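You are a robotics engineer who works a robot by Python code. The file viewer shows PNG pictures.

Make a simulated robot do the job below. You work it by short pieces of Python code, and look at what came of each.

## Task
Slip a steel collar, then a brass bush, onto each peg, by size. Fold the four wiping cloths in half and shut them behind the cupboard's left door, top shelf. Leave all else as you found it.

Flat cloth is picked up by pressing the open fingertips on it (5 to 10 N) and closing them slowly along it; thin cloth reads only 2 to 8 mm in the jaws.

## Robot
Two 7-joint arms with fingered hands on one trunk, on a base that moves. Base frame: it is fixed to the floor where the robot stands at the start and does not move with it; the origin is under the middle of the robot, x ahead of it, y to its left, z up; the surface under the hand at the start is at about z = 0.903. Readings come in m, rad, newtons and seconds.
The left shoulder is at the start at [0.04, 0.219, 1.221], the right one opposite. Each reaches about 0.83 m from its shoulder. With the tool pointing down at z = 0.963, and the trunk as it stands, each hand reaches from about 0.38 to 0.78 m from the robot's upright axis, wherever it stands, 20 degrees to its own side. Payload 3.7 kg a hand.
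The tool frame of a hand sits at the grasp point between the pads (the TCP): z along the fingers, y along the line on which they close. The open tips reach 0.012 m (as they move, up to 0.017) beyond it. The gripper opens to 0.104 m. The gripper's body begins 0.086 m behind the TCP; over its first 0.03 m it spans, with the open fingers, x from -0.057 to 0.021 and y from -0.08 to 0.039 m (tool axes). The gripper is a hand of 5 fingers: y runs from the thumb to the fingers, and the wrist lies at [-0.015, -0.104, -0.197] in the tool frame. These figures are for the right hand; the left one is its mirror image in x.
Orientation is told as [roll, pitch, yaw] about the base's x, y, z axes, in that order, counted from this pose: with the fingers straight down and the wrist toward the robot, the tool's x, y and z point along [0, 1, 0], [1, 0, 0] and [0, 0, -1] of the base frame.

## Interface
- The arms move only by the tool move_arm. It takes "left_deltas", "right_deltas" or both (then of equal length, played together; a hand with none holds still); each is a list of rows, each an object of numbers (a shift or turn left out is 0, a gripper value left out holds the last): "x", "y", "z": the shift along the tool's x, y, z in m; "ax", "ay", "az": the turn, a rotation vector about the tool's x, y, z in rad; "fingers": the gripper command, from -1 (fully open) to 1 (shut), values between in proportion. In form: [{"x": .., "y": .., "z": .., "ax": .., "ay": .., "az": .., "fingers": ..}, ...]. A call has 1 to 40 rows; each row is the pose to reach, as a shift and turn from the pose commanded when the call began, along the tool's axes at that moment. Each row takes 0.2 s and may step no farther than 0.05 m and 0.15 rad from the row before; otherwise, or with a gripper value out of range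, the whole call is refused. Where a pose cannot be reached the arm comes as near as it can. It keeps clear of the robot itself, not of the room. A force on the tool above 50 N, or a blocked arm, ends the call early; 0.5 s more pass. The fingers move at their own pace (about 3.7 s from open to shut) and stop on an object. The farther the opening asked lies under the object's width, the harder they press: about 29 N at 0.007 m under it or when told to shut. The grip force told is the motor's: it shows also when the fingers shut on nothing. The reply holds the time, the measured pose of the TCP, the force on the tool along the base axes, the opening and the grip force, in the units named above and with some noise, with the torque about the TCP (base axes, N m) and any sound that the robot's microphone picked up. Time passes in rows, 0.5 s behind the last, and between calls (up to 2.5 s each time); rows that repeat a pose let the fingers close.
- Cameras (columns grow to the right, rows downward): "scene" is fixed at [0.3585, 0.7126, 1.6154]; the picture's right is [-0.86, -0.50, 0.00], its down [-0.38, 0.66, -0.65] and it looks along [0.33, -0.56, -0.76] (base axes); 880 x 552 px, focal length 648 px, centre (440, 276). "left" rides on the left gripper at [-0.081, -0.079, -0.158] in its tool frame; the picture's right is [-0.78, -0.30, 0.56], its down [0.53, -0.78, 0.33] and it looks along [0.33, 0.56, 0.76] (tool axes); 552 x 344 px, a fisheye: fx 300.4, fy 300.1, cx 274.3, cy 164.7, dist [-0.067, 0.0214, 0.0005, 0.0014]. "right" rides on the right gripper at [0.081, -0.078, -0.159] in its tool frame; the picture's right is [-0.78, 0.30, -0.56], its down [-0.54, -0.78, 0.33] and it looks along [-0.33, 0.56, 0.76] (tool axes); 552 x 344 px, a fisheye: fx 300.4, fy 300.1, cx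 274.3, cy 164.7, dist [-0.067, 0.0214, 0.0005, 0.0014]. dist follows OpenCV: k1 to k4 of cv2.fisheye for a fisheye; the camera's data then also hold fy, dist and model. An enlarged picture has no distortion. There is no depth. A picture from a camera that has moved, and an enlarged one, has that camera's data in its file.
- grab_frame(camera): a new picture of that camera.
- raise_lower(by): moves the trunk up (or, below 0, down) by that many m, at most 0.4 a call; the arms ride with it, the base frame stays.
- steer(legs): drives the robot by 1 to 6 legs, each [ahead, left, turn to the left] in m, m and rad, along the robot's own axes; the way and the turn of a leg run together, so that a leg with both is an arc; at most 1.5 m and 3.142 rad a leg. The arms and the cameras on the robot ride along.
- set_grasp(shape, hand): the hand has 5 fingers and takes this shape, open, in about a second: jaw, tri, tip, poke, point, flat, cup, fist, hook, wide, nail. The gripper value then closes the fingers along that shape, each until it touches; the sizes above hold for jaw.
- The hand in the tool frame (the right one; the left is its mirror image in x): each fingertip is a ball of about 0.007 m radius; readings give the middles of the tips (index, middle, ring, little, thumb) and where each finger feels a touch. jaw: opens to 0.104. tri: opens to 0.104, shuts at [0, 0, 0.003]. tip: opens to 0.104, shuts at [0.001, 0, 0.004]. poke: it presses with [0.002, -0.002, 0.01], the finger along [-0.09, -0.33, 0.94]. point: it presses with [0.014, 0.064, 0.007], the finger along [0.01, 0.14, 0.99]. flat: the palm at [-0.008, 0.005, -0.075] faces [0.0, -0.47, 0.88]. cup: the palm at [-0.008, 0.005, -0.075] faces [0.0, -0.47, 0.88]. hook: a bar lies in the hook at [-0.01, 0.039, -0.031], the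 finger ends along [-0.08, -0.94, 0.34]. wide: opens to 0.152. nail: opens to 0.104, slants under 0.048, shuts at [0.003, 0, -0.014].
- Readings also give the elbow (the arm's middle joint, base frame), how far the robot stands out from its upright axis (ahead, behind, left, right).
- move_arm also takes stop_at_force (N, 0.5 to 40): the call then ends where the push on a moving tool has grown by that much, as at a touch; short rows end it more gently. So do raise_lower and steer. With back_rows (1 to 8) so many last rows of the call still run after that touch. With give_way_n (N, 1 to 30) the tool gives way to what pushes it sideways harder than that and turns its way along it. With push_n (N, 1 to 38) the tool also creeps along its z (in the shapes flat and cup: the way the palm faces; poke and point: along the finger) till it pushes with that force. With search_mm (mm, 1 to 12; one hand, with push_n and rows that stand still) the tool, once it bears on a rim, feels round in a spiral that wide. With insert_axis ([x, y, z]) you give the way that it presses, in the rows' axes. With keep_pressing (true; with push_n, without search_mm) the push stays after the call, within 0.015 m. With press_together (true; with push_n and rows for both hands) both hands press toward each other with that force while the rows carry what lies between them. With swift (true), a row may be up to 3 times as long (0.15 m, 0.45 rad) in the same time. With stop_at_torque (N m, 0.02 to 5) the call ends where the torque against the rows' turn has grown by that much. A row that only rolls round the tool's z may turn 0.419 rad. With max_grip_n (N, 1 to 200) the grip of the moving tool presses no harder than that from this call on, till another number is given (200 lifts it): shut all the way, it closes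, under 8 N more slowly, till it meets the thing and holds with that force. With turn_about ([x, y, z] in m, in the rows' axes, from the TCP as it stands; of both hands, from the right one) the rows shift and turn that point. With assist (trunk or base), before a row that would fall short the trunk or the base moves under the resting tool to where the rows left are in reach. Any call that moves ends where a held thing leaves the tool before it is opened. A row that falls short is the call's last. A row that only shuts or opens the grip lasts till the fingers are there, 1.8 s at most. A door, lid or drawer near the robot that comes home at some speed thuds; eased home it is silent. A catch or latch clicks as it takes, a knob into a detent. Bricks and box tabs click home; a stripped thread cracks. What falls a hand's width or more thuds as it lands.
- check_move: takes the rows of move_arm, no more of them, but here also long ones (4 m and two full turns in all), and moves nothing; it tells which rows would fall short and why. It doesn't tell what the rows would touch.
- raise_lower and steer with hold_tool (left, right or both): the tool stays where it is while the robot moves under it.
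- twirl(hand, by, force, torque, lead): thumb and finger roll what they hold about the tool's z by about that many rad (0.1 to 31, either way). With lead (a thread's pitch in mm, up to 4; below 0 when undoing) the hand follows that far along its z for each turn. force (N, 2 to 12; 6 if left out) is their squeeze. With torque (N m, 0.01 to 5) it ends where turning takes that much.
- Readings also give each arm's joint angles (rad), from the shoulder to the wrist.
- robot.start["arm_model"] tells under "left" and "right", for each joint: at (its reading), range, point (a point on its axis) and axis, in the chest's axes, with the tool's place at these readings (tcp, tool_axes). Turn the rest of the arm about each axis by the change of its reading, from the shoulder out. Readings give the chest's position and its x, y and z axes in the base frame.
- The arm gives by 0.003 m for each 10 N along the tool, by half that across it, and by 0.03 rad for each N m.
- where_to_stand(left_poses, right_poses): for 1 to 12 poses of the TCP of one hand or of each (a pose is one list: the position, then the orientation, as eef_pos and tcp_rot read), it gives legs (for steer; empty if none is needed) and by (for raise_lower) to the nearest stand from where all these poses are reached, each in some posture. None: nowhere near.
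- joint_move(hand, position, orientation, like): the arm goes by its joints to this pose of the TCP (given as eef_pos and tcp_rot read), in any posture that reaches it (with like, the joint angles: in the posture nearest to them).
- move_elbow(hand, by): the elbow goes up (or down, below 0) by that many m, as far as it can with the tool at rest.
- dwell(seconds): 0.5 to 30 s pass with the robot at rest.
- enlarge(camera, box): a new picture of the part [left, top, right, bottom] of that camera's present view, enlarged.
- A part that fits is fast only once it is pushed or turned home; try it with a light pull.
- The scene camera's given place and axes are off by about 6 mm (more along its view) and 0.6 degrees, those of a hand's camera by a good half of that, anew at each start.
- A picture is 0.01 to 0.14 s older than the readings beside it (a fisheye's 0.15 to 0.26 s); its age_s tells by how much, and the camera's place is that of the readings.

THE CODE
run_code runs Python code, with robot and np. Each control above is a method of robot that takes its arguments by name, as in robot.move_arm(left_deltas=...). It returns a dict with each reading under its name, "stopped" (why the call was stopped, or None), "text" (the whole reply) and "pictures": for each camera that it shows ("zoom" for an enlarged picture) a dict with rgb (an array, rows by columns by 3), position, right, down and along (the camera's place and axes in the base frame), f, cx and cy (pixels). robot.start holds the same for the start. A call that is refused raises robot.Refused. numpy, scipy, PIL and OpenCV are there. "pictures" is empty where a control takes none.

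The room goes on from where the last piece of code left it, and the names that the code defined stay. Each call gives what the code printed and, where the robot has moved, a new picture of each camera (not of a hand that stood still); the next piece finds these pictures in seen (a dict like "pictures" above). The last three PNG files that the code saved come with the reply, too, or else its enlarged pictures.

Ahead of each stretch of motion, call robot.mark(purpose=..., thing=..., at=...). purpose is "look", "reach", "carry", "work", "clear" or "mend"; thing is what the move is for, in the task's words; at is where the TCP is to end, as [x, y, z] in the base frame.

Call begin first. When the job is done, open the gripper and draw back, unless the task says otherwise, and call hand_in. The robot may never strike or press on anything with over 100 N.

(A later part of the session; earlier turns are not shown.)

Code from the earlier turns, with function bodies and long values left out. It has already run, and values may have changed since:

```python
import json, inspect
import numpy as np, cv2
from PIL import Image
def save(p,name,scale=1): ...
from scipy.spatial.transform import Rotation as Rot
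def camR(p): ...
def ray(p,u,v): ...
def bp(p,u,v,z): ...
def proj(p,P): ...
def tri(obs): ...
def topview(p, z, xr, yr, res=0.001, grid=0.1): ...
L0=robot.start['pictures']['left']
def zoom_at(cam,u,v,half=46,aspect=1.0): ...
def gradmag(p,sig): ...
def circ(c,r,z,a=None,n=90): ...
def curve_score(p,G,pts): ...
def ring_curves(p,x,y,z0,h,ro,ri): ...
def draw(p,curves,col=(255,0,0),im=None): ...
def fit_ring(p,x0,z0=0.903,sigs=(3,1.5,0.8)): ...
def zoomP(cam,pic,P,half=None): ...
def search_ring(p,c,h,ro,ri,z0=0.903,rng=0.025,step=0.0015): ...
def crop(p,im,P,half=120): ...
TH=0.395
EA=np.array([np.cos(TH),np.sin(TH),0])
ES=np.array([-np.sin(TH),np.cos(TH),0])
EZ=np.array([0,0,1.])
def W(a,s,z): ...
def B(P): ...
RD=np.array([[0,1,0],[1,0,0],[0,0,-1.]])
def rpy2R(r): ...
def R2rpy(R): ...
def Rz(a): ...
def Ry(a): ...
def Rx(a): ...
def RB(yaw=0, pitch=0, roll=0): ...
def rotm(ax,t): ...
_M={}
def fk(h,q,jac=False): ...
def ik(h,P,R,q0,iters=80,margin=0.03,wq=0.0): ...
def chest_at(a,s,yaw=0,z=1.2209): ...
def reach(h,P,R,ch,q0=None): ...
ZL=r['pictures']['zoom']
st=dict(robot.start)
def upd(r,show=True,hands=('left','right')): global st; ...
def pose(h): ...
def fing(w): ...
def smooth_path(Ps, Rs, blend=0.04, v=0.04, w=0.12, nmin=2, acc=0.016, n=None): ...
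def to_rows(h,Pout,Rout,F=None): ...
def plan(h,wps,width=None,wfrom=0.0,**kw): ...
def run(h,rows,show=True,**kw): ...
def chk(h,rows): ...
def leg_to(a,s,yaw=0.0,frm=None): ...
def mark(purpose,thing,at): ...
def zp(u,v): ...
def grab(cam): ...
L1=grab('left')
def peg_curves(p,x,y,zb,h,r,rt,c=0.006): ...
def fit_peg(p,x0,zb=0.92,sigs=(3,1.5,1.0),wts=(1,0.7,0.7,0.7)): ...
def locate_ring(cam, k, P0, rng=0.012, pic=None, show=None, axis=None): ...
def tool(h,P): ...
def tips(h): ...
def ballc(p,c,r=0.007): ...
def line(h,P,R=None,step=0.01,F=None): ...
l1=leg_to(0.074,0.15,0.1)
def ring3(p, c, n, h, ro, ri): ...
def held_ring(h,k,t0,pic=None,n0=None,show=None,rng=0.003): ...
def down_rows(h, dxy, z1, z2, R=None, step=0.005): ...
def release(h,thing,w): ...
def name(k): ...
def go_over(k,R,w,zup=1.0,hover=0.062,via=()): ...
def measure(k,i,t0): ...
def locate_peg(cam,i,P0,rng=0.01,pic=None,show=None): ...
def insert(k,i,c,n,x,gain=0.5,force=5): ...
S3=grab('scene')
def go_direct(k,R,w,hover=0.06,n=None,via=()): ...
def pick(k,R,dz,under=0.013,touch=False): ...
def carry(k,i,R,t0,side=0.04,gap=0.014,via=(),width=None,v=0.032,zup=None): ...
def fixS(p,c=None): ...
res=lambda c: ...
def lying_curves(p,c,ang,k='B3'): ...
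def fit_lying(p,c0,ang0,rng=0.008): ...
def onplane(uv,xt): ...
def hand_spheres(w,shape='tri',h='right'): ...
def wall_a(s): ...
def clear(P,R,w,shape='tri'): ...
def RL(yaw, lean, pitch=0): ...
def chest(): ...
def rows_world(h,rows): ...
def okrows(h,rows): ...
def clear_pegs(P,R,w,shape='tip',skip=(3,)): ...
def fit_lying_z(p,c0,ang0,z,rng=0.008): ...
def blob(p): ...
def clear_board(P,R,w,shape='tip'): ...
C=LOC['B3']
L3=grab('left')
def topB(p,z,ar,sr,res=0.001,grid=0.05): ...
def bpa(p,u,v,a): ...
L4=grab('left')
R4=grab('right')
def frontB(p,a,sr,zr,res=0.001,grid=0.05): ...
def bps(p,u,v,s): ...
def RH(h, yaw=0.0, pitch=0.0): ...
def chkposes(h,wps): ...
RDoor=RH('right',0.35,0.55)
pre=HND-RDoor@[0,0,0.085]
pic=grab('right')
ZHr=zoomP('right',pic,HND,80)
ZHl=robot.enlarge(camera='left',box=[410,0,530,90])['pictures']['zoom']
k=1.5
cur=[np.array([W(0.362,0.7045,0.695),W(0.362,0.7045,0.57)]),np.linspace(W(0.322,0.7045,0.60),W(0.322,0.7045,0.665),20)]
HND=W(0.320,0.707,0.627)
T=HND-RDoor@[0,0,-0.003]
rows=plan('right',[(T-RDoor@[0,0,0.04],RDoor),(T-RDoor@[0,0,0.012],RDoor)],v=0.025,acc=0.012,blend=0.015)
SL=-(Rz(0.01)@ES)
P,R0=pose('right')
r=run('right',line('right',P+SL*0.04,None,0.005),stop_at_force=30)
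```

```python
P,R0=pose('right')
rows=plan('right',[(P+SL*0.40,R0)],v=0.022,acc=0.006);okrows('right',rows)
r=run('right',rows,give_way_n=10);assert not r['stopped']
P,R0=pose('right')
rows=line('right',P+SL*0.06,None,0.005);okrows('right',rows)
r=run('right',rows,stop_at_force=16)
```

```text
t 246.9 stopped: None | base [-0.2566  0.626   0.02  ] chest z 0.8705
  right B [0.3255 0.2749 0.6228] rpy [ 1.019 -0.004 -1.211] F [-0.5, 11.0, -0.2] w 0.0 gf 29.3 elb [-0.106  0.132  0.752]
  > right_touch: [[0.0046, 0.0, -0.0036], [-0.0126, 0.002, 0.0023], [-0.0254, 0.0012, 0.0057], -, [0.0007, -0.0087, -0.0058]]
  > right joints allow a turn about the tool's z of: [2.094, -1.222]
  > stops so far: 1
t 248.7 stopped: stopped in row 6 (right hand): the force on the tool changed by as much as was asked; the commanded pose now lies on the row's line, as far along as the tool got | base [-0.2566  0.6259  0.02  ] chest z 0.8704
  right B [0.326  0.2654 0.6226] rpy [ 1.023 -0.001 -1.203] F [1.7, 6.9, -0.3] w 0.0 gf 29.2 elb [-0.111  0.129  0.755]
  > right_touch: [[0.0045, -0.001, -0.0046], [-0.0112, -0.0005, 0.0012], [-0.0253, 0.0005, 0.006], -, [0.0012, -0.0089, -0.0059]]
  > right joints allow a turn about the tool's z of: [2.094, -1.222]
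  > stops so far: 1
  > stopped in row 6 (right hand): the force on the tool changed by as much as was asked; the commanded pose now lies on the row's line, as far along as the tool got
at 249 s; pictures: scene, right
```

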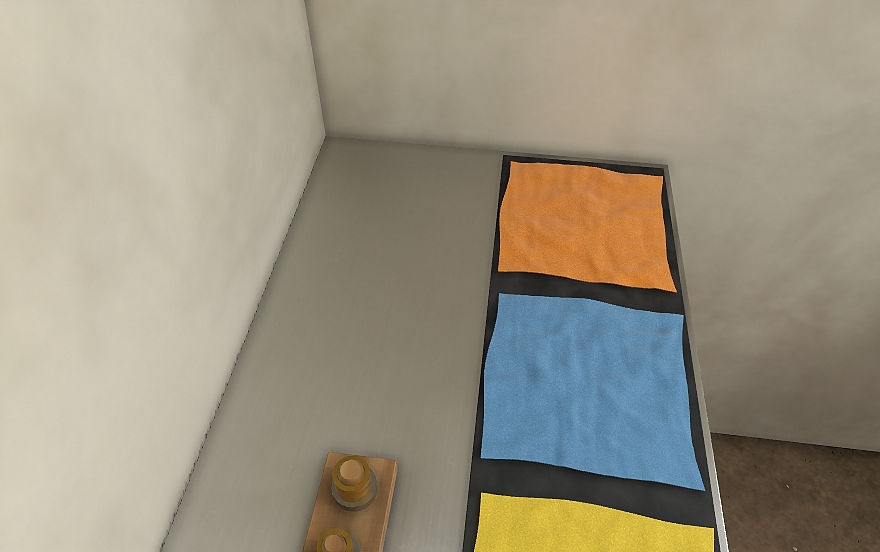

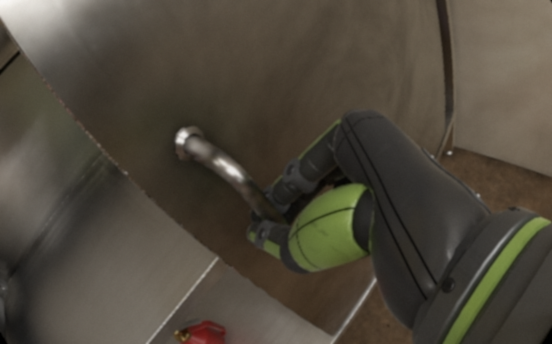

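```python
TH2=TH+0.01
def RC(h,fw=0.0,toe=0.25): return Rz(TH2)@Ry(-fw)@Rz(toe if h=='right' else -toe)@RD
def plan2(wl,wr,wid=None,**kw):
    # both hands, the same number of rows
    n=max(len(plan('left',wl,**kw)),len(plan('right',wr,**kw)));kw=dict(kw);kw.setdefault('n',n)
    return plan('left',wl,width=wid,**kw),plan('right',wr,width=wid,**kw)
def ok2(L,R_,strict=True):
    t=robot.check_move(left_deltas=L,right_deltas=R_)['text']
    if strict: assert t.startswith('every row'),t
    return t.split('\n')[0]
def run2(L,R_,show=True,**kw): return upd(robot.move_arm(left_deltas=L,right_deltas=R_,**kw),show)
P,R0=pose('right');HOPEN=P.copy();mark('clear',"cupboard's left door",P-R0@[0,0,0.07])
r=run('right',[dict(fingers=fing(0.045))],show=False)
mark('reach','wiping cloth',W(0.466,0.53,0.915))
wr=[(P-R0@[0,0,0.07],R0),(W(0.20,0.515,0.68),RC('right',0.6))]
wl=[(W(0.20,0.745,0.68),RC('left',0.6))]
L,R_=plan2(wl,wr,wid=0.05,blend=0.03);print(len(L),ok2(L,R_))
r=run2(L,R_)
```

```text
18 every row is in reach
t 256.1 stopped: None | base [-0.2566  0.626   0.02  ] chest z 0.8707
  left B [0.1998 0.7466 0.6803] rpy [ 0.166 -0.578 -0.286] F [-0.1, -0.2, -0.4] w 0.0499 gf 0.1 elb [-0.074  1.039  0.669]
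  right B [0.1973 0.5112 0.6797] rpy [-0.168 -0.579  0.31 ] F [0.0, -0.2, -0.7] w 0.048 gf 0.0 elb [-0.03   0.181  0.743]
  > left joints allow a turn about the tool's z of: [5.236, -1.396]
  > right joints allow a turn about the tool's z of: [1.396, -5.236]
  > stops so far: 1
at 256 s; pictures: scene, right, left
```

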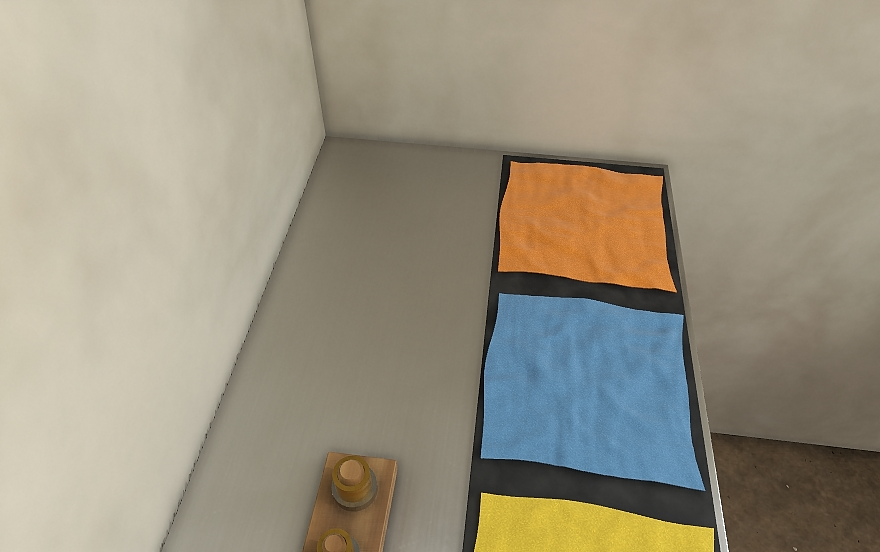

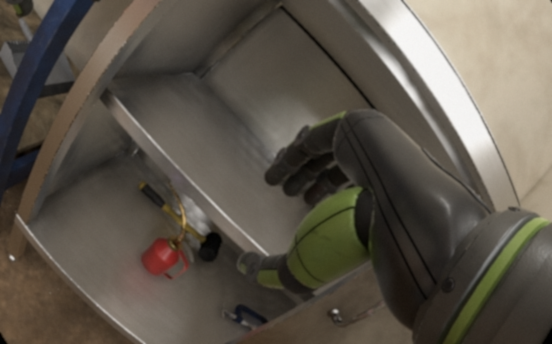

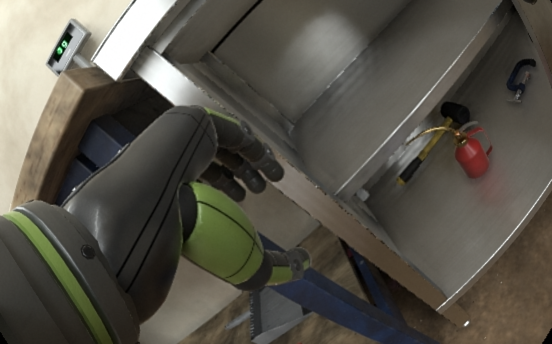

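```python
L6=grab('left');R6=grab('right')
def rect(p,yaw=0.0,pitch=0.3,f=560,Wd=900,Hh=800):
    fw=Rz(TH2+yaw)@Ry(pitch)@np.array([1,0,0.]);rt=Rz(TH2+yaw)@np.array([0,-1,0.]);dn=np.cross(fw,rt)
    q=dict(position=np.array(p['position']),right=rt,down=dn,along=fw,f=f,cx=Wd/2,cy=Hh/2)
    U,V=np.meshgrid(np.arange(Wd),np.arange(Hh));P=q['position']+fw+((U-Wd/2)/f)[...,None]*rt+((V-Hh/2)/f)[...,None]*dn
    uv=proj(p,P).astype(np.float32);q['rgb']=cv2.remap(p['rgb'],uv[...,0],uv[...,1],cv2.INTER_CUBIC);return q
VL=rect(L6,-0.2);VR=rect(R6,0.0);save(VL,'z1.png');save(VR,'z2.png');print(B(L6['position']),B(R6['position']))
```

```text
[0.0316 0.6839 0.7577] [0.0273 0.569  0.7559]
at 256 s; pictures: z1.png, z2.png
```

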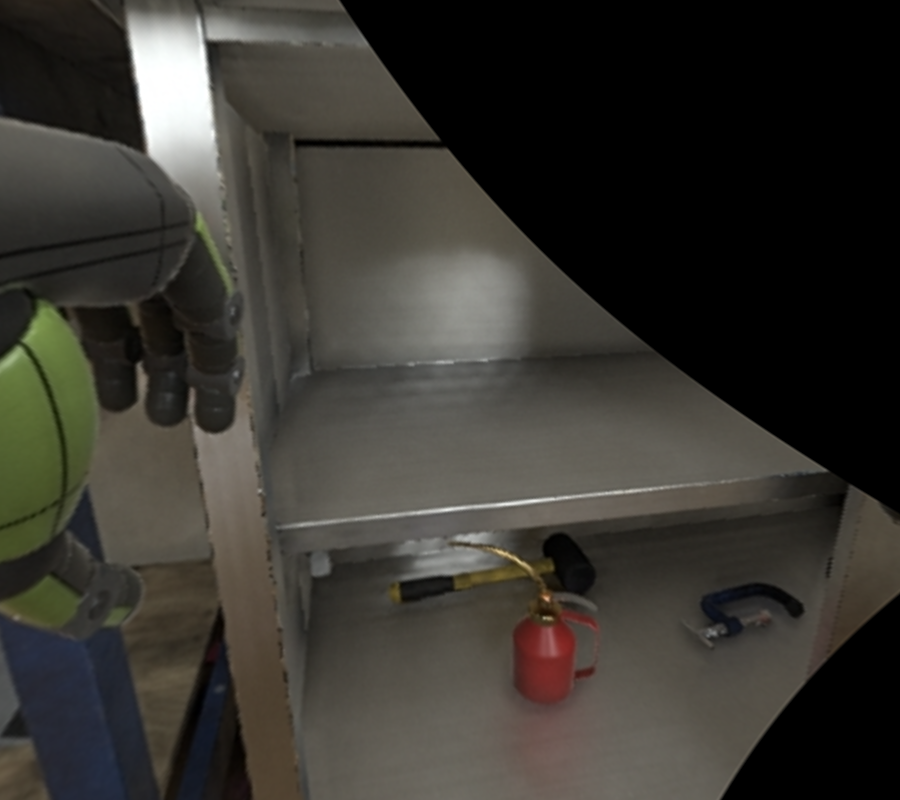

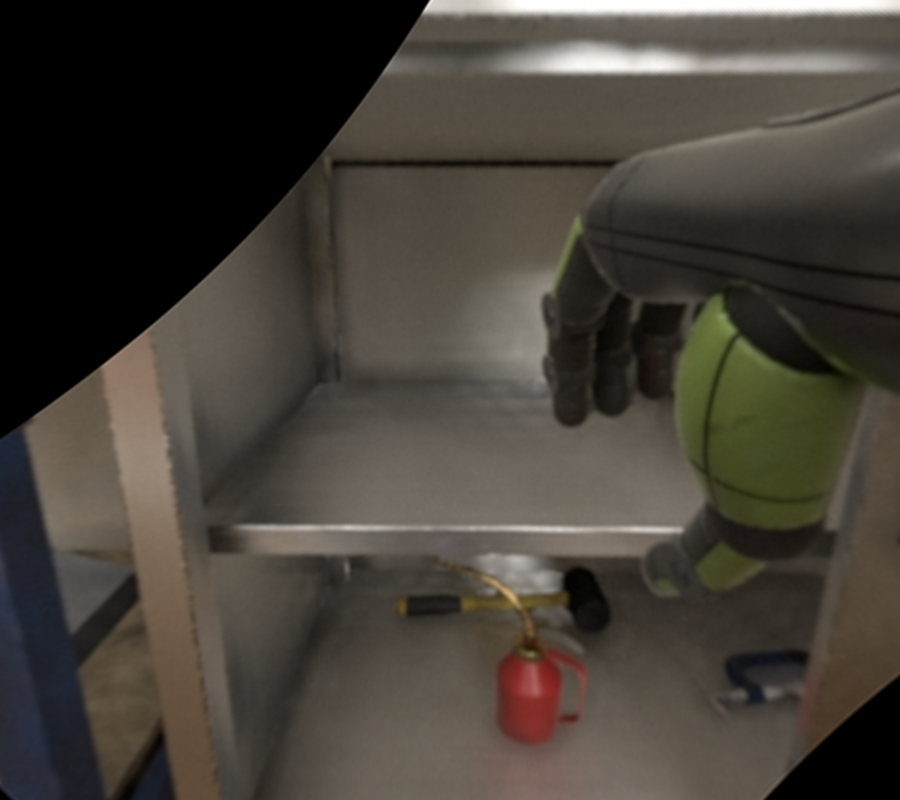

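```python
import os,glob
print(sorted(os.listdir('.'))[-14:])
for n_,u1,u2 in (('back left low',(313,372),(340,380)),('back left top',(295,142),(333,162)),('can',(545,610),(530,648)),('hammer end',(392,595),(402,606))):
    X,e=tri([(VL,*u1),(VR,*u2)]);print(n_,B(X),np.round(e,4))
for a_ in (0.88,0.90): print('back edge',B(bpa(VR,450,381,a_)),B(bpa(VL,450,362,a_)),'ceiling',B(bpa(VR,450,160,a_)))
for z_ in (0.52,0.53,0.54,0.55): print('front edge',B(bp(VR,450,528,z_)),B(bp(VL,550,501,z_)))
for a_ in (0.362,0.38,0.40): print('rail low',B(bpa(VR,600,73,a_)),B(bpa(VL,300,43,a_)),'rail top',B(bpa(VR,600,43,a_)))
print('stile',B(bpa(VR,165,400,0.362)),B(bpa(VL,262,490,0.362)),'door edge',B(bpa(VR,838,550,0.362)),B(bpa(VL,862,500,0.362)))
fs=sorted(glob.glob('*right*.png'));print(fs[-4:]);print(Image.open(fs[-1]).info)
```

```text
['.link', '.mark', '.new', '.shown', 'now.json', 'pics', 'printed.txt', 'top_l.png', 'top_r.png', 'top_s.png', 'z1.png', 'z2.png', 'z3.png']
back left low [0.7452 0.7234 0.571 ] [0.0095 0.0095]
back left top [0.7878 0.7261 0.8444] [0.0107 0.0107]
can [0.472  0.4993 0.3829] [0.0107 0.0107]
hammer end [0.6511 0.6392 0.2911] [0.01 0.01]
back edge [0.88   0.5776 0.5235] [0.88   0.5207 0.5534] ceiling [0.88   0.5776 0.8457]
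back edge [0.9    0.5778 0.518 ] [0.9    0.5169 0.5485] ceiling [0.9    0.5778 0.8478]
front edge [0.4348 0.5731 0.52  ] [0.4645 0.5082 0.52  ]
front edge [0.4175 0.5729 0.53  ] [0.4463 0.5156 0.53  ]
front edge [0.4002 0.5728 0.54  ] [0.4281 0.523  0.54  ]
front edge [0.383  0.5726 0.55  ] [0.4099 0.5304 0.55  ]
rail low [0.362  0.4931 0.8336] [0.362  0.6971 0.8459] rail top [0.362  0.4942 0.8474]
rail low [0.38   0.489  0.8377] [0.38   0.6979 0.8508] rail top [0.38   0.4901 0.8524]
rail low [0.4    0.4844 0.8424] [0.4    0.6987 0.8561] rail top [0.4    0.4857 0.8578]
stile [0.362  0.7517 0.6518] [0.362  0.7386 0.6023] door edge [0.362  0.3097 0.5469] [0.362  0.2892 0.5516]
[]
Traceback (most recent call last):
  File "code82", line 10, in <module>
    fs=sorted(glob.glob('*right*.png'));print(fs[-4:]);print(Image.open(fs[-1]).info)
                                                                        ~~^^^^
IndexError: list index out of range
at 256 s; pictures: none, as the robot has not moved
```

```python
fs=sorted(glob.glob('pics/*'));print(fs[-22:])
f=[x for x in fs if 'right' in x][-3];print(f,Image.open(f).info)
```

```text
['pics/370_left.json', 'pics/370_left.png', 'pics/370_right.json', 'pics/370_right.png', 'pics/370_scene.json', 'pics/370_scene.png', 'pics/375_left.json', 'pics/375_left.png', 'pics/375_right.json', 'pics/375_right.png', 'pics/375_scene.json', 'pics/375_scene.png', 'pics/379_left.json', 'pics/379_left.png', 'pics/379_right.json', 'pics/379_right.png', 'pics/379_scene.json', 'pics/379_scene.png', 'pics/380_left.json', 'pics/380_left.png', 'pics/381_right.json', 'pics/381_right.png']
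pics/379_right.png {}
at 256 s; pictures: none, as the robot has not moved
```

```python
def load(base):
    d=json.load(open(base+'.json'));d={k:(np.array(v) if isinstance(v,list) else v) for k,v in d.items()};d['rgb']=np.array(Image.open(base+'.png').convert('RGB'));return d
cands=[x[:-5] for x in fs if x.endswith('right.json')][-8:]
for c_ in cands: print(c_,B(load(c_)['position']))
RDo=[load(c_) for c_ in cands if abs(B(load(c_)['position'])[1]-0.31)<0.05][-1]
V3=rect(RDo,0.0,0.7,f=450);save(V3,'z1.png')
```

```text
pics/353_right [0.2095 0.382  1.1811]
pics/358_right [0.1381 0.7202 0.83  ]
pics/360_right [0.1381 0.7202 0.83  ]
pics/368_right [0.2099 0.7148 0.7759]
pics/370_right [0.2099 0.7148 0.7759]
pics/375_right [0.2103 0.3054 0.7739]
pics/379_right [0.0273 0.569  0.7559]
pics/381_right [0.0273 0.569  0.7559]
at 256 s; pictures: z1.png
```

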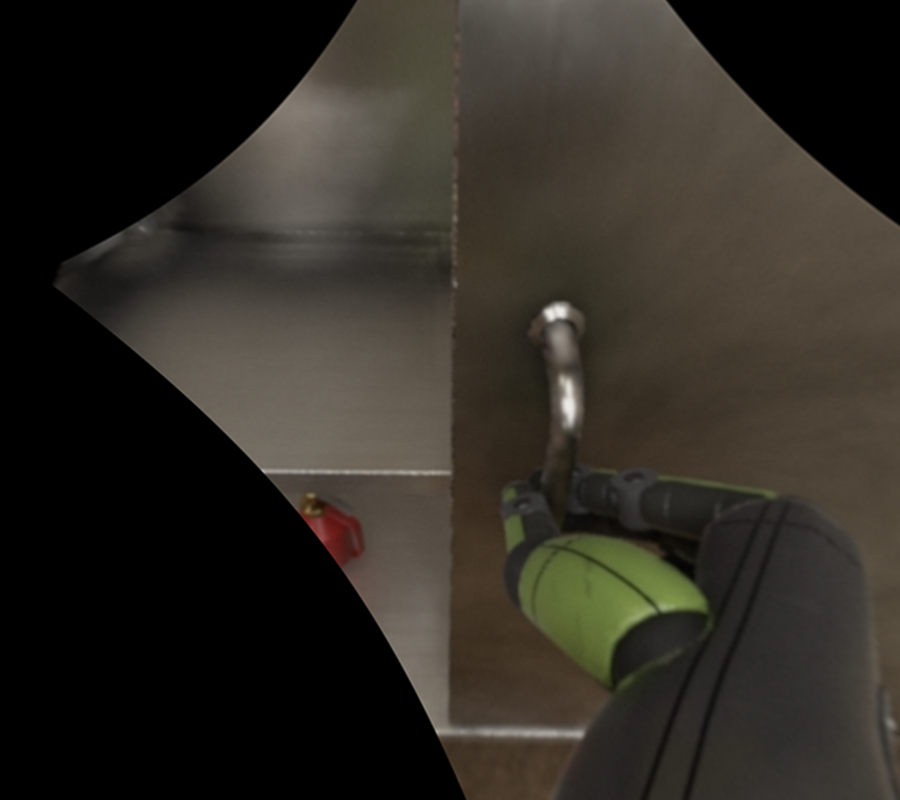

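```python
def line2(obs):
    A=np.zeros((2,2));b=np.zeros(2)
    for p,u,v in obs:
        d=B(ray(p,u,v))[[0,2]];d/=np.linalg.norm(d);o=B(p['position'])[[0,2]];M=np.eye(2)-np.outer(d,d);A+=M;b+=M@o
    return np.linalg.solve(A,b)
print('front edge',line2([(VR,450,528),(V3,400,472)]),line2([(VL,550,501),(V3,400,472)]))
print('back edge',[B(bpa(V3,400,233,a_)) for a_ in (0.88,0.90)])
print('door edge',B(bpa(V3,453,400,0.366)),'foot',B(bpa(V3,557,322,0.366)),'rail',B(bpa(V3,500,732,0.364)))
print('right cam foot',B(bpa(R6,335,314,0.366)),'rail corner R',B(bpa(R6,17,218,0.362)),'L',B(bpa(L6,440,311,0.362)),'leg foot R',B(bp(R6,12,257,0)),'L',B(bp(L6,466,324,0)))
```

```text
front edge [0.4235 0.5266] [0.3973 0.5569]
back edge [array([0.88  , 0.3863, 0.5332]), array([0.9   , 0.3887, 0.526 ])]
door edge [0.366  0.3056 0.6428] foot [0.366  0.2648 0.6833] rail [0.364  0.2482 0.1349]
right cam foot [0.366  0.2527 0.5559] rail corner R [0.362  0.7895 0.1501] L [0.362  0.7618 0.1761] leg foot R [0.3505 0.7658 0.    ] L [0.3695 0.747  0.    ]
at 256 s; pictures: none, as the robot has not moved
```

```python
ZSH=0.527;SC0=0.528
def RC(h,fw=0.0,toe=0.05,lean=0.12):
    sg=1 if h=='right' else -1
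    return Rz(TH2)@Ry(-fw)@Rz(sg*toe)@Rx(sg*lean)@RD
for h in ('left','right'): print(h,B(RC(h)@hand_spheres(0.05,'jaw',h)[10,:3]),B(RC(h)@hand_spheres(0.05,'jaw',h)[9,:3]))
EA2=Rz(0.01)@EA;ES2=Rz(0.01)@ES
def pair(C,fw,half=0.1,**kw): return (C+ES2*half,RC('left',fw,**kw)),(C-ES2*half,RC('right',fw,**kw))
for half,lean,toe in ((0.1,0.12,0.05),(0.1,0.08,0.05),(0.1,0.16,0.05),(0.105,0.1,0.0),(0.1,0.05,0.0)):
    l,r_=pair(W(0.22,0.626,0.69),0.8,half,lean=lean,toe=toe);L,R_=plan2([l],[r_]);print(half,lean,toe,ok2(L,R_,False)[:260])
for h in ('left','right'):
    S=np.array(st['chest position'])+np.array(st['chest axes']).T@_M[h][1][1];P,R=pose(h);Wr=P+R@[0.015 if h=='left' else -0.015,-0.104,-0.197]
    d=np.linalg.norm(Wr-S);u=(Wr-S)/d;x_=(d*d+0.3178**2-0.2935**2)/(2*d);rr=np.sqrt(0.3178**2-x_**2);e1=-EZ+u*u[2];e1/=np.linalg.norm(e1);e2=np.cross(u,e1)*(1 if h=='left' else -1)
    print(h,[(t,B(S+u*x_+rr*(np.cos(t)*e1+np.sin(t)*e2)).round(2).tolist()) for t in (0,0.3,0.5,0.8,1.1)])
```

```text
left [-0.0874 -0.0588  0.1767] [-0.1024  0.0426  0.1938]
right [-0.0886  0.0571  0.1767] [-0.1015 -0.0446  0.1938]
0.1 0.12 0.05 every row is in reach
0.1 0.08 0.05 every row is in reach
0.1 0.16 0.05 every row is in reach
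0.105 0.1 0.0 every row is in reach
0.1 0.05 0.0 every row is in reach
left [(0, [-0.17, 0.83, 0.56]), (0.3, [-0.15, 0.91, 0.57]), (0.5, [-0.13, 0.95, 0.59]), (0.8, [-0.09, 1.01, 0.64]), (1.1, [-0.06, 1.06, 0.7])]
right [(0, [-0.17, 0.42, 0.56]), (0.3, [-0.14, 0.34, 0.57]), (0.5, [-0.12, 0.29, 0.59]), (0.8, [-0.08, 0.23, 0.64]), (1.1, [-0.05, 0.19, 0.7])]
at 256 s; pictures: scene
```

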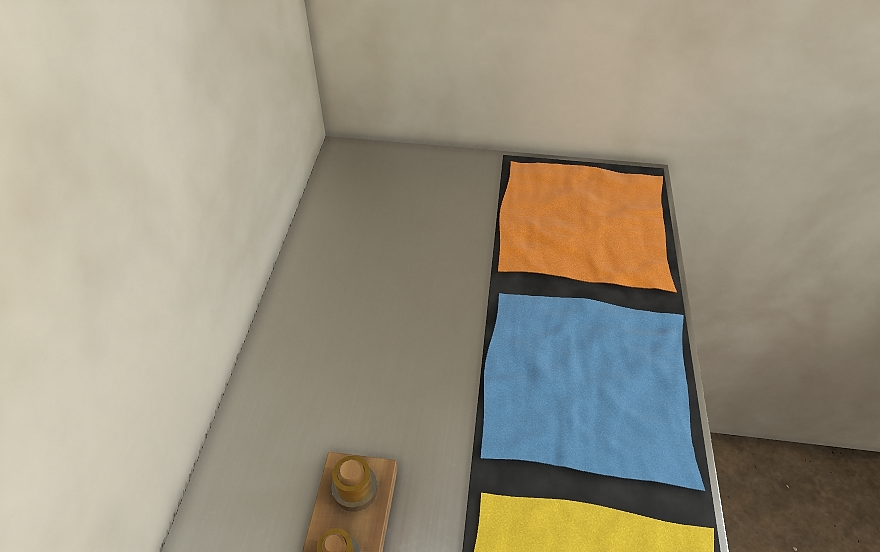

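```python
def RC(h,fw=0.0,toe=0.03,lean=0.09):
    sg=1 if h=='right' else -1
    return Rz(TH2)@Ry(-fw)@Rz(sg*toe)@Rx(sg*lean)@RD
CL={'blue':W(0.472,0.049,0.902),'orange':W(0.476,-0.242,0.902),'yellow':W(0.468,0.337,0.902),'white':W(0.466,0.629,0.902)}
mark('reach','wiping cloth',CL['blue']-ES2*0.1+[0,0,0.012])
r=upd(robot.move_elbow(hand='right',by=-0.155),hands=('right',))
r=upd(robot.move_elbow(hand='left',by=-0.08),hands=('left',))
r=upd(robot.raise_lower(by=0.352))
```

```text
t 257.8 stopped: None | base [-0.2566  0.626   0.02  ] chest z 0.87
  right B [0.197  0.5112 0.6793] rpy [-0.171 -0.578  0.317] F [-0.4, -0.1, -1.0] w 0.048 gf 0.0 elb [-0.117  0.287  0.593]
  > stops so far: 1
t 259.0 stopped: None | base [-0.2566  0.626   0.02  ] chest z 0.8706
  left B [0.1998 0.7464 0.6815] rpy [ 0.169 -0.583 -0.283] F [-0.1, -0.2, -0.1] w 0.0499 gf 0.1 elb [-0.123  0.958  0.591]
  > stops so far: 1
t 263.9 stopped: None | base [-0.2566  0.626   0.02  ] chest z 1.2225
  left B [0.2009 0.7457 1.0322] rpy [ 0.169 -0.581 -0.292] F [0.0, -0.6, -0.4] w 0.0499 gf 0.1 elb [-0.124  0.958  0.943]
  right B [0.1973 0.511  1.0301] rpy [-0.171 -0.576  0.315] F [0.0, -0.3, -0.6] w 0.048 gf 0.0 elb [-0.118  0.287  0.945]
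  > stops so far: 1
at 264 s; pictures: scene, right, left
```

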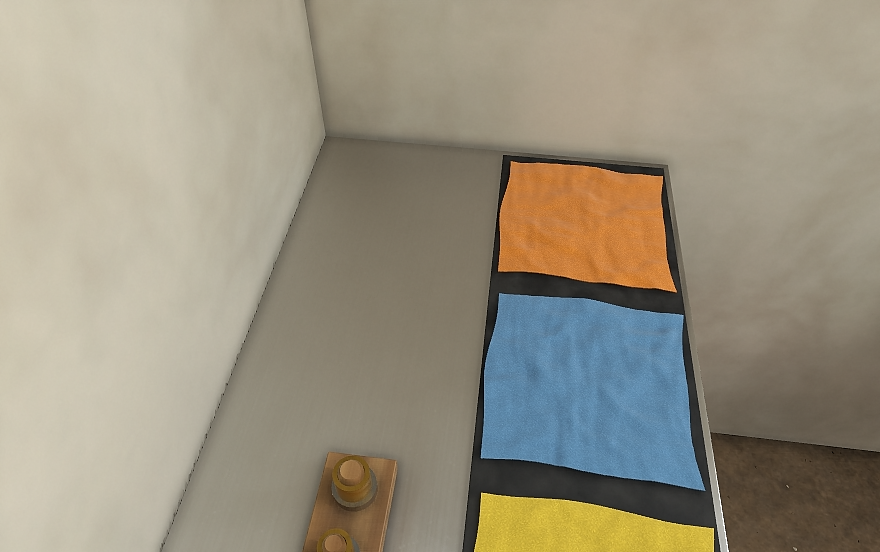

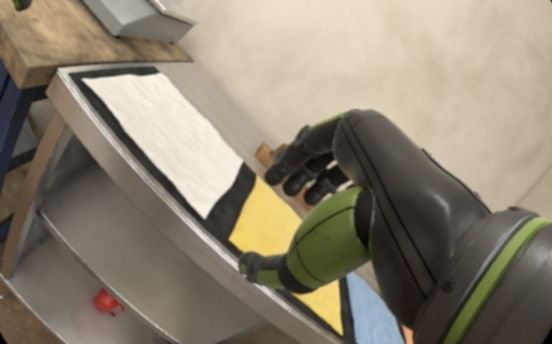

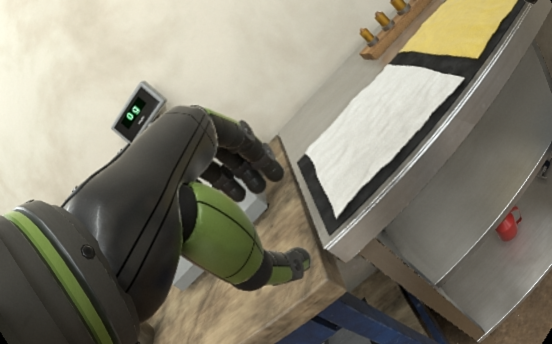

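```python
R7=grab('right');L7=grab('left')
r=upd(robot.steer(legs=[leg_to(-0.20,0.06,0.01)]),show=False);assert not r['stopped']
C=CL['blue'];l,r_=pair(C+[0,0,0.045],0.0)
l1,r1=pair(C+W(-0.05,0,0.09),0.15)
L,R_=plan2([l1,l],[r1,r_],wid=0.056);print(ok2(L,R_))
r=run2(L,R_);print(st['left_fingertips'],st['right_fingertips'])
```

```text
Traceback (most recent call last):
  File "code88", line 3, in <module>
    r=upd(robot.steer(legs=[leg_to(-0.20,0.06,0.01)]),show=False);assert not r['stopped']
                                                                         ^^^^^^^^^^^^^^^^
AssertionError
at 271 s; pictures: scene, right, left
```

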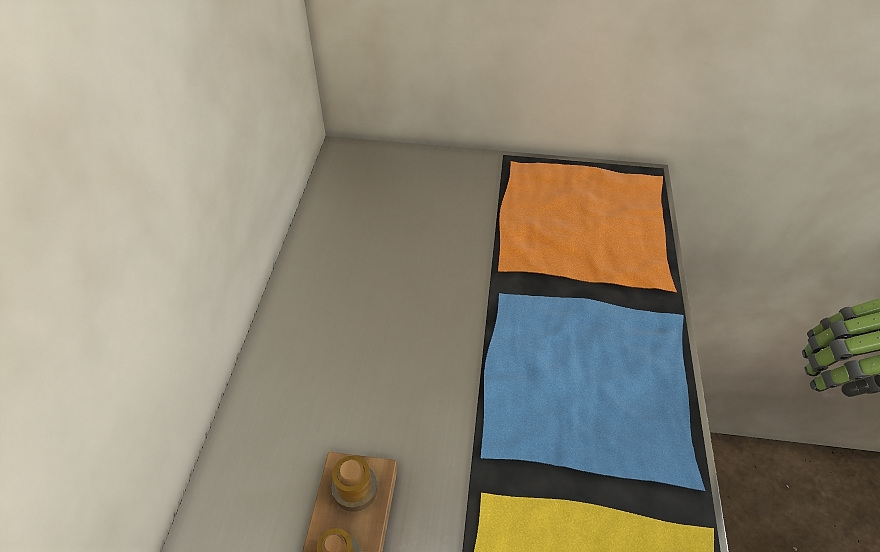

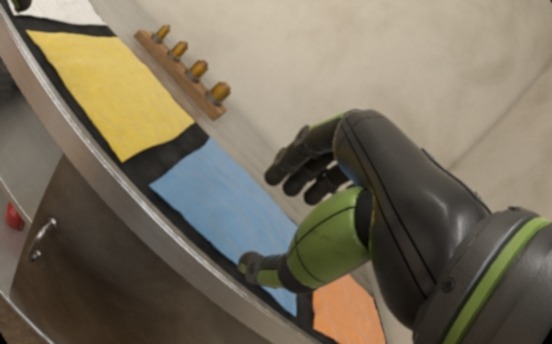

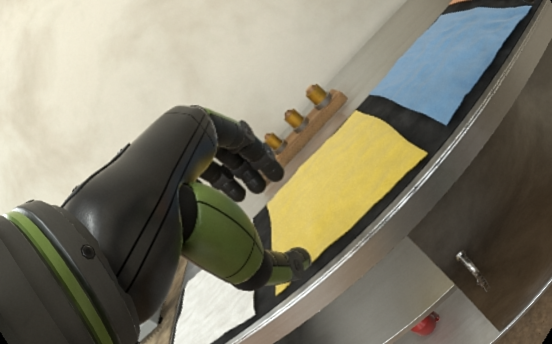

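```python
upd(r);print(st['stands out'])
```

```text
t 271.1 stopped: stopped in leg 1: the robot was blocked (the scanner: something stands in the base's way); the commanded pose is now the measured one | base [-0.2199  0.2213  0.004 ] chest z 1.2223
  left B [0.2407 0.3397 1.0325] rpy [ 0.168 -0.581 -0.303] F [-0.2, -0.3, -0.2] w 0.0499 gf 0.0 elb [-0.08   0.556  0.943]
  right B [0.2353 0.1053 1.0308] rpy [-0.171 -0.578  0.305] F [-0.1, -0.4, -0.9] w 0.048 gf 0.0 elb [-0.082 -0.116  0.945]
  > stops so far: 2
  > stopped in leg 1: the robot was blocked (the scanner: something stands in the base's way); the commanded pose is now the measured one
[0.51, 0.3, 0.4, 0.41]
at 271 s; pictures: none, as the robot has not moved
```

```python
ims=[topB(p,0.0,(-1.3,0.5),(-0.6,1.4),0.004,0.2) for p in (ZL,L0,R0,R4,L1,L4)]
Image.fromarray(np.vstack([np.hstack(ims[:3]),np.hstack(ims[3:])])).save('z1.png')
```

```text
Traceback (most recent call last):
  File "code90", line 2, in <module>
    ims=[topB(p,0.0,(-1.3,0.5),(-0.6,1.4),0.004,0.2) for p in (ZL,L0,R0,R4,L1,L4)]
         ~~~~^^^^^^^^^^^^^^^^^^^^^^^^^^^^^^^^^^^^^^^
  File "code70", line 7, in topB
    uv=proj(p,P).astype(np.float32); im=cv2.remap(p['rgb'],uv[...,0],uv[...,1],cv2.INTER_CUBIC).copy()
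       ~~~~^^^^^
  File "code3", line 22, in proj
    P=np.asarray(P,float); q=(P-np.array(p['position']))@camR(p)
                                         ~^^^^^^^^^^^^
IndexError: only integers, slices (`:`), ellipsis (`...`), numpy.newaxis (`None`) and integer or boolean arrays are valid indices
at 271 s; pictures: none, as the robot has not moved
```

```python
ims=[topB(p,0.0,(-1.3,0.5),(-0.6,1.4),0.004,0.2) for p in (ZL,L3,robot.start['pictures']['right'],R4,L1,L4)]
Image.fromarray(np.vstack([np.hstack(ims[:3]),np.hstack(ims[3:])])).save('z1.png')
```

```text
at 271 s; pictures: z1.png
```

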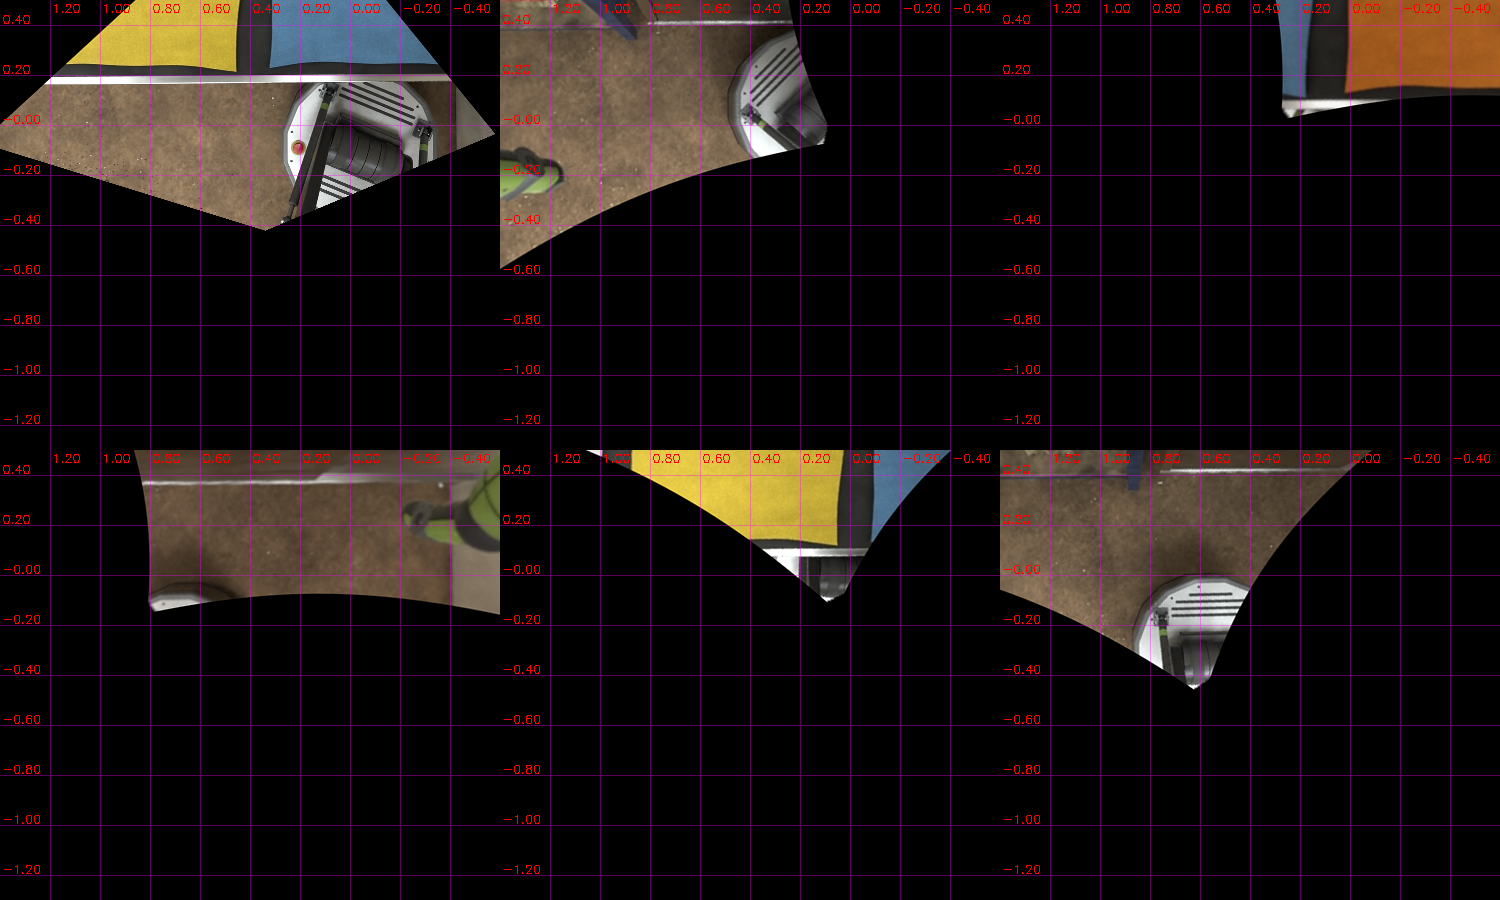

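```python
r=upd(robot.steer(legs=[leg_to(-0.11,0.215,0.01)]),show=False);assert not r['stopped'],r['stopped']
C=CL['blue'];l,r_=pair(C+[0,0,0.045],0.0)
l1,r1=pair(C+W(-0.03,0.03,0.08),0.12)
L,R_=plan2([l1,l],[r1,r_],wid=0.056);print(ok2(L,R_))
r=run2(L,R_);print(st['left_fingertips'],st['right_fingertips'])
```

```text
every row is in reach
t 275.8 stopped: None | base [-0.1092  0.2144  0.018 ] chest z 1.2215
  left B [0.4702 0.1494 0.947 ] rpy [-0.091  0.002 -0.021] F [0.1, -0.4, -0.3] w 0.0542 gf 0.2 elb [0.193 0.407 1.051]
  right B [ 0.4727 -0.0499  0.9475] rpy [ 0.092 -0.002  0.042] F [0.3, -0.1, -0.4] w 0.0542 gf 0.0 elb [ 0.115 -0.148  1.006]
  > left joints allow a turn about the tool's z of: [1.745, -0.873]
  > right joints allow a turn about the tool's z of: [2.443, -1.745]
  > stops so far: 2
[[-0.005, 0.0351, 0.0049], [0.0109, 0.0348, 0.0041], [0.027, 0.0346, 0.0], [0.0417, 0.0379, -0.0123], [0.0001, -0.0355, 0.0029]] [[0.0061, 0.0335, 0.0042], [-0.011, 0.0349, 0.0037], [-0.0276, 0.0354, -0.0003], [-0.0416, 0.0374, -0.0117], [-0.0001, -0.0357, 0.0028]]
at 276 s; pictures: scene, right, left
```

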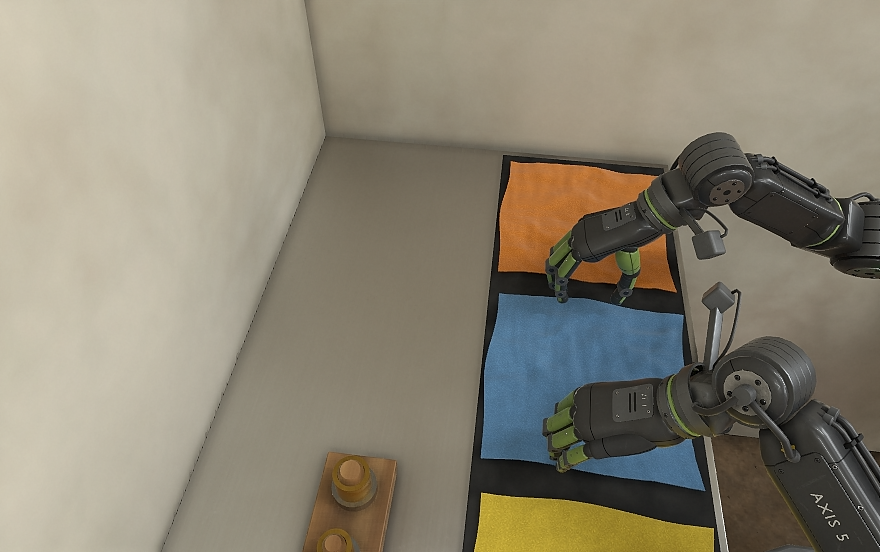

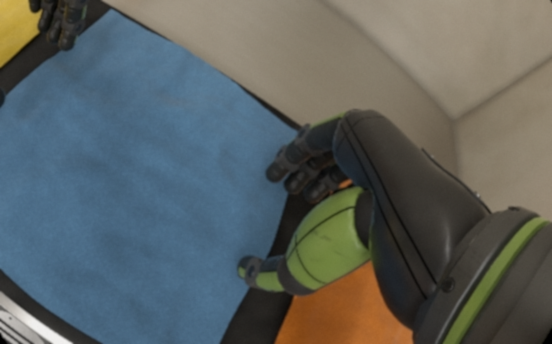

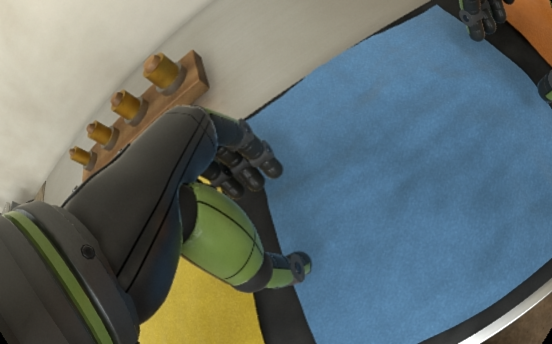

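```python
Zs=fixS(zoom_at('scene',590,380,115));TL=tips('left');TR=tips('right')
Image.fromarray(draw(Zs,[ballc(Zs,t) for t in np.vstack([TL,TR])])).save('z1.png')
Lp=grab('left');Rp_=grab('right');tl=[]
for P in ((TL[0]+TL[1])/2,TL[4]):
    p=zoomP('left',Lp,P,46);tl.append(draw(p,[ballc(p,t) for t in TL[[0,1,2,4]]]))
Image.fromarray(np.hstack(tl)).save('z2.png')
def markB(im,P,ar,sr,res=0.001):
    for t in B(P): cv2.circle(im,(int((sr[1]-t[1])/res),int((ar[1]-t[0])/res)),3,(255,0,0),-1)
    return im
ar,sr=(0.30,0.65),(-0.13,0.23)
Image.fromarray(np.hstack([markB(topB(p,0.902,ar,sr),np.vstack([TL,TR]),ar,sr) for p in (Lp,Rp_,fixS(S3))])).save('z3.png')
```

```text
at 276 s; pictures: z1.png, z2.png, z3.png
```

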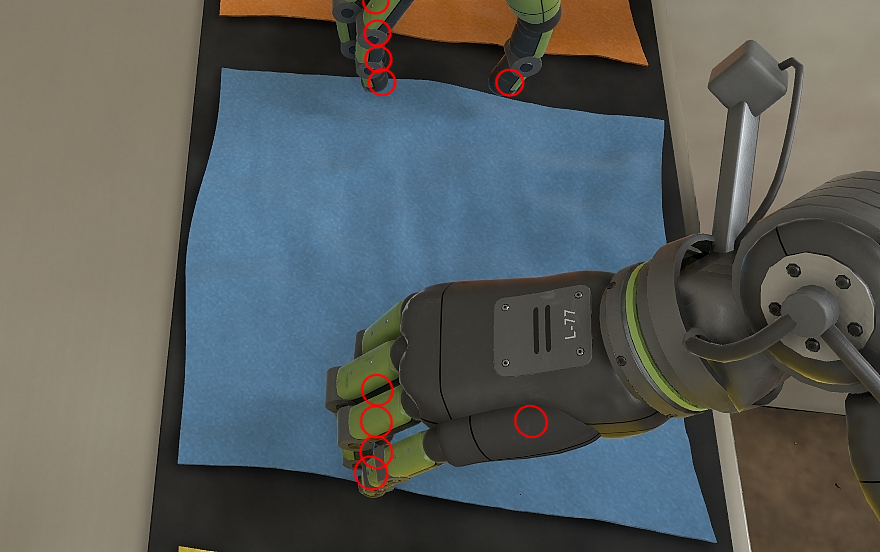

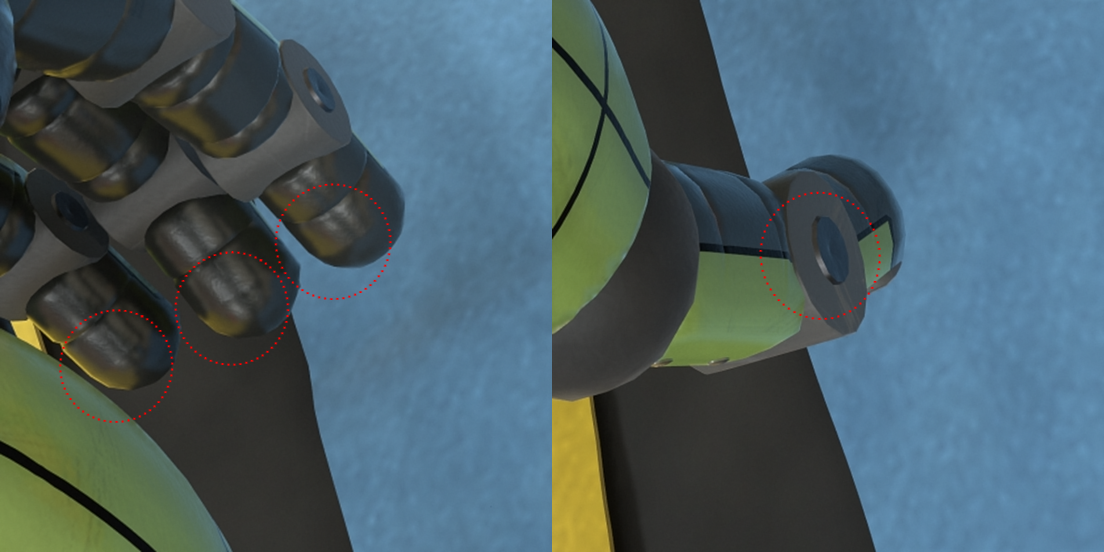

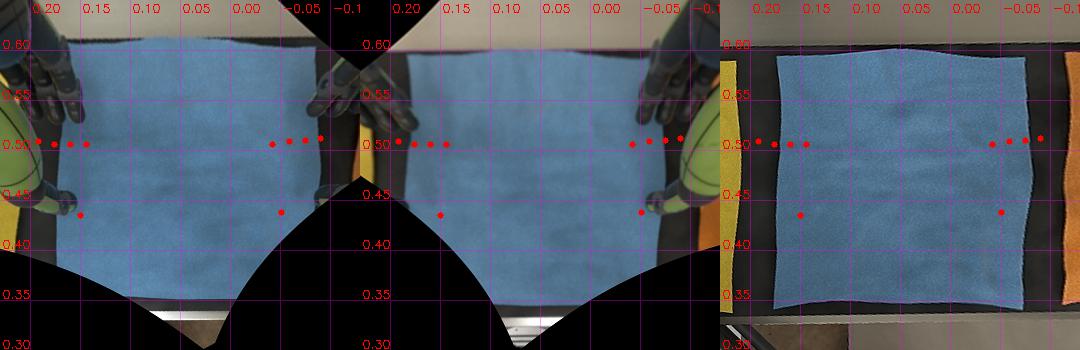

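```python
def fixL(p):
    q=dict(p);Rr=Rot.from_rotvec(camR(p)@np.array([-0.0165,-0.0065,0.0])).as_matrix()
    for k in ('right','down','along'): q[k]=Rr@np.array(p[k])
    return q
print(proj(fixL(Lp),TL[0])-proj(Lp,TL[0]))
PL=W(0.474,0.149,0.917);PR=W(0.4705,-0.051,0.917)
L,R_=plan2([(PL,RC('left'))],[(PR,RC('right'))],v=0.015,acc=0.008)
r=run2(L,R_,show=False)
hold=[dict(z=0.0)]*6
r=run2(hold,hold,push_n=7)
```

```text
[ 1.9523 -4.951 ]
t 278.7 stopped: None | base [-0.1093  0.2145  0.018 ] chest z 1.2229
  left B [0.4746 0.1484 0.9156] rpy [-0.087 -0.017 -0.021] F [-0.7, 0.8, 7.3] w 0.0554 gf 0.2 elb [0.198 0.418 1.057]
  right B [ 0.4706 -0.0498  0.915 ] rpy [ 0.089 -0.007  0.041] F [0.1, -1.5, 6.4] w 0.0558 gf 0.0 elb [ 0.102 -0.146  0.996]
  > left joints allow a turn about the tool's z of: [1.571, -0.873]
  > right joints allow a turn about the tool's z of: [2.269, -1.745]
  > stops so far: 2
at 279 s; pictures: scene, right, left
```

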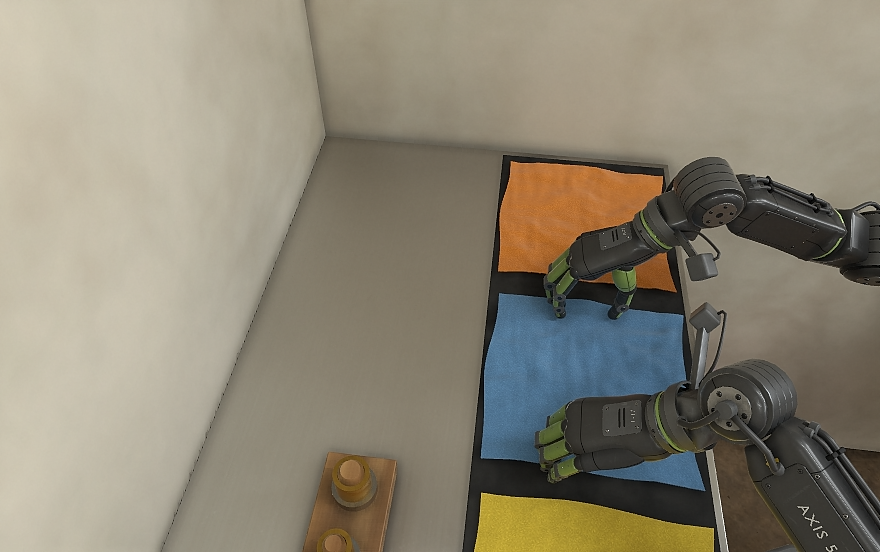

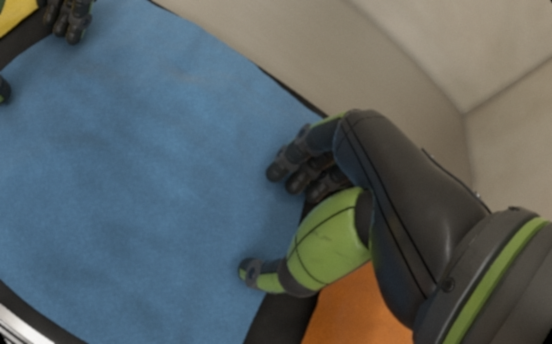

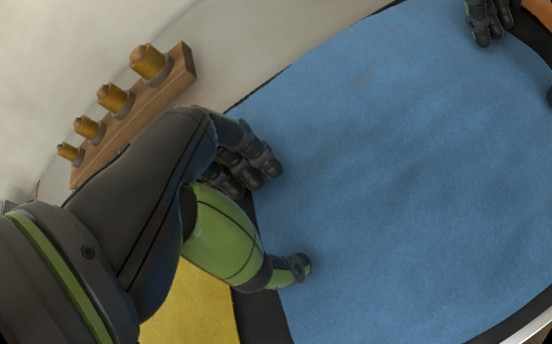

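```python
for h in ('left','right'):
    F=np.array(st[h+'_force']);Tq=B(np.array(st[h+'_torque']));print(h,'centre of push: a %.3f s %.3f'%(-Tq[1]/F[2],Tq[0]/F[2]))
mark('work','wiping cloth',PR)
ws=np.linspace(0.056,0.0,9)[1:]
rows=[dict(fingers=fing(w)) for w in ws]+[dict(fingers=1.0)]*2
r=run2(rows,rows,push_n=7)
save(fixS(zoom_at('scene',590,380,115)),'z1.png')
a_=zoomP('left',grab('left'),pose('left')[0],90);b_=zoomP('right',grab('right'),pose('right')[0],90);Image.fromarray(np.hstack([a_['rgb'],b_['rgb']])).save('z2.png')
```

```text
left centre of push: a 0.039 s 0.022
right centre of push: a 0.012 s -0.003
t 279.8 stopped: stopped in row 2 (left hand): the held thing left the tool; the commanded pose is now the measured one | base [-0.1093  0.2145  0.018 ] chest z 1.223
  left B [0.4766 0.1479 0.9159] rpy [-0.087 -0.019 -0.023] F [0.6, -0.2, 2.6] w 0.0398 gf 0.1 elb [0.198 0.418 1.057]
  right B [ 0.4723 -0.0501  0.9153] rpy [ 0.091 -0.014  0.041] F [0.1, -0.1, 1.9] w 0.0402 gf 0.2 elb [ 0.101 -0.146  0.995]
  > left joints allow a turn about the tool's z of: [1.571, -0.873]
  > right joints allow a turn about the tool's z of: [2.443, -1.745]
  > stops so far: 2
  > stopped in row 2 (left hand): the held thing left the tool; the commanded pose is now the measured one
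at 280 s; pictures: scene, right, left, z1.png, z2.png
```

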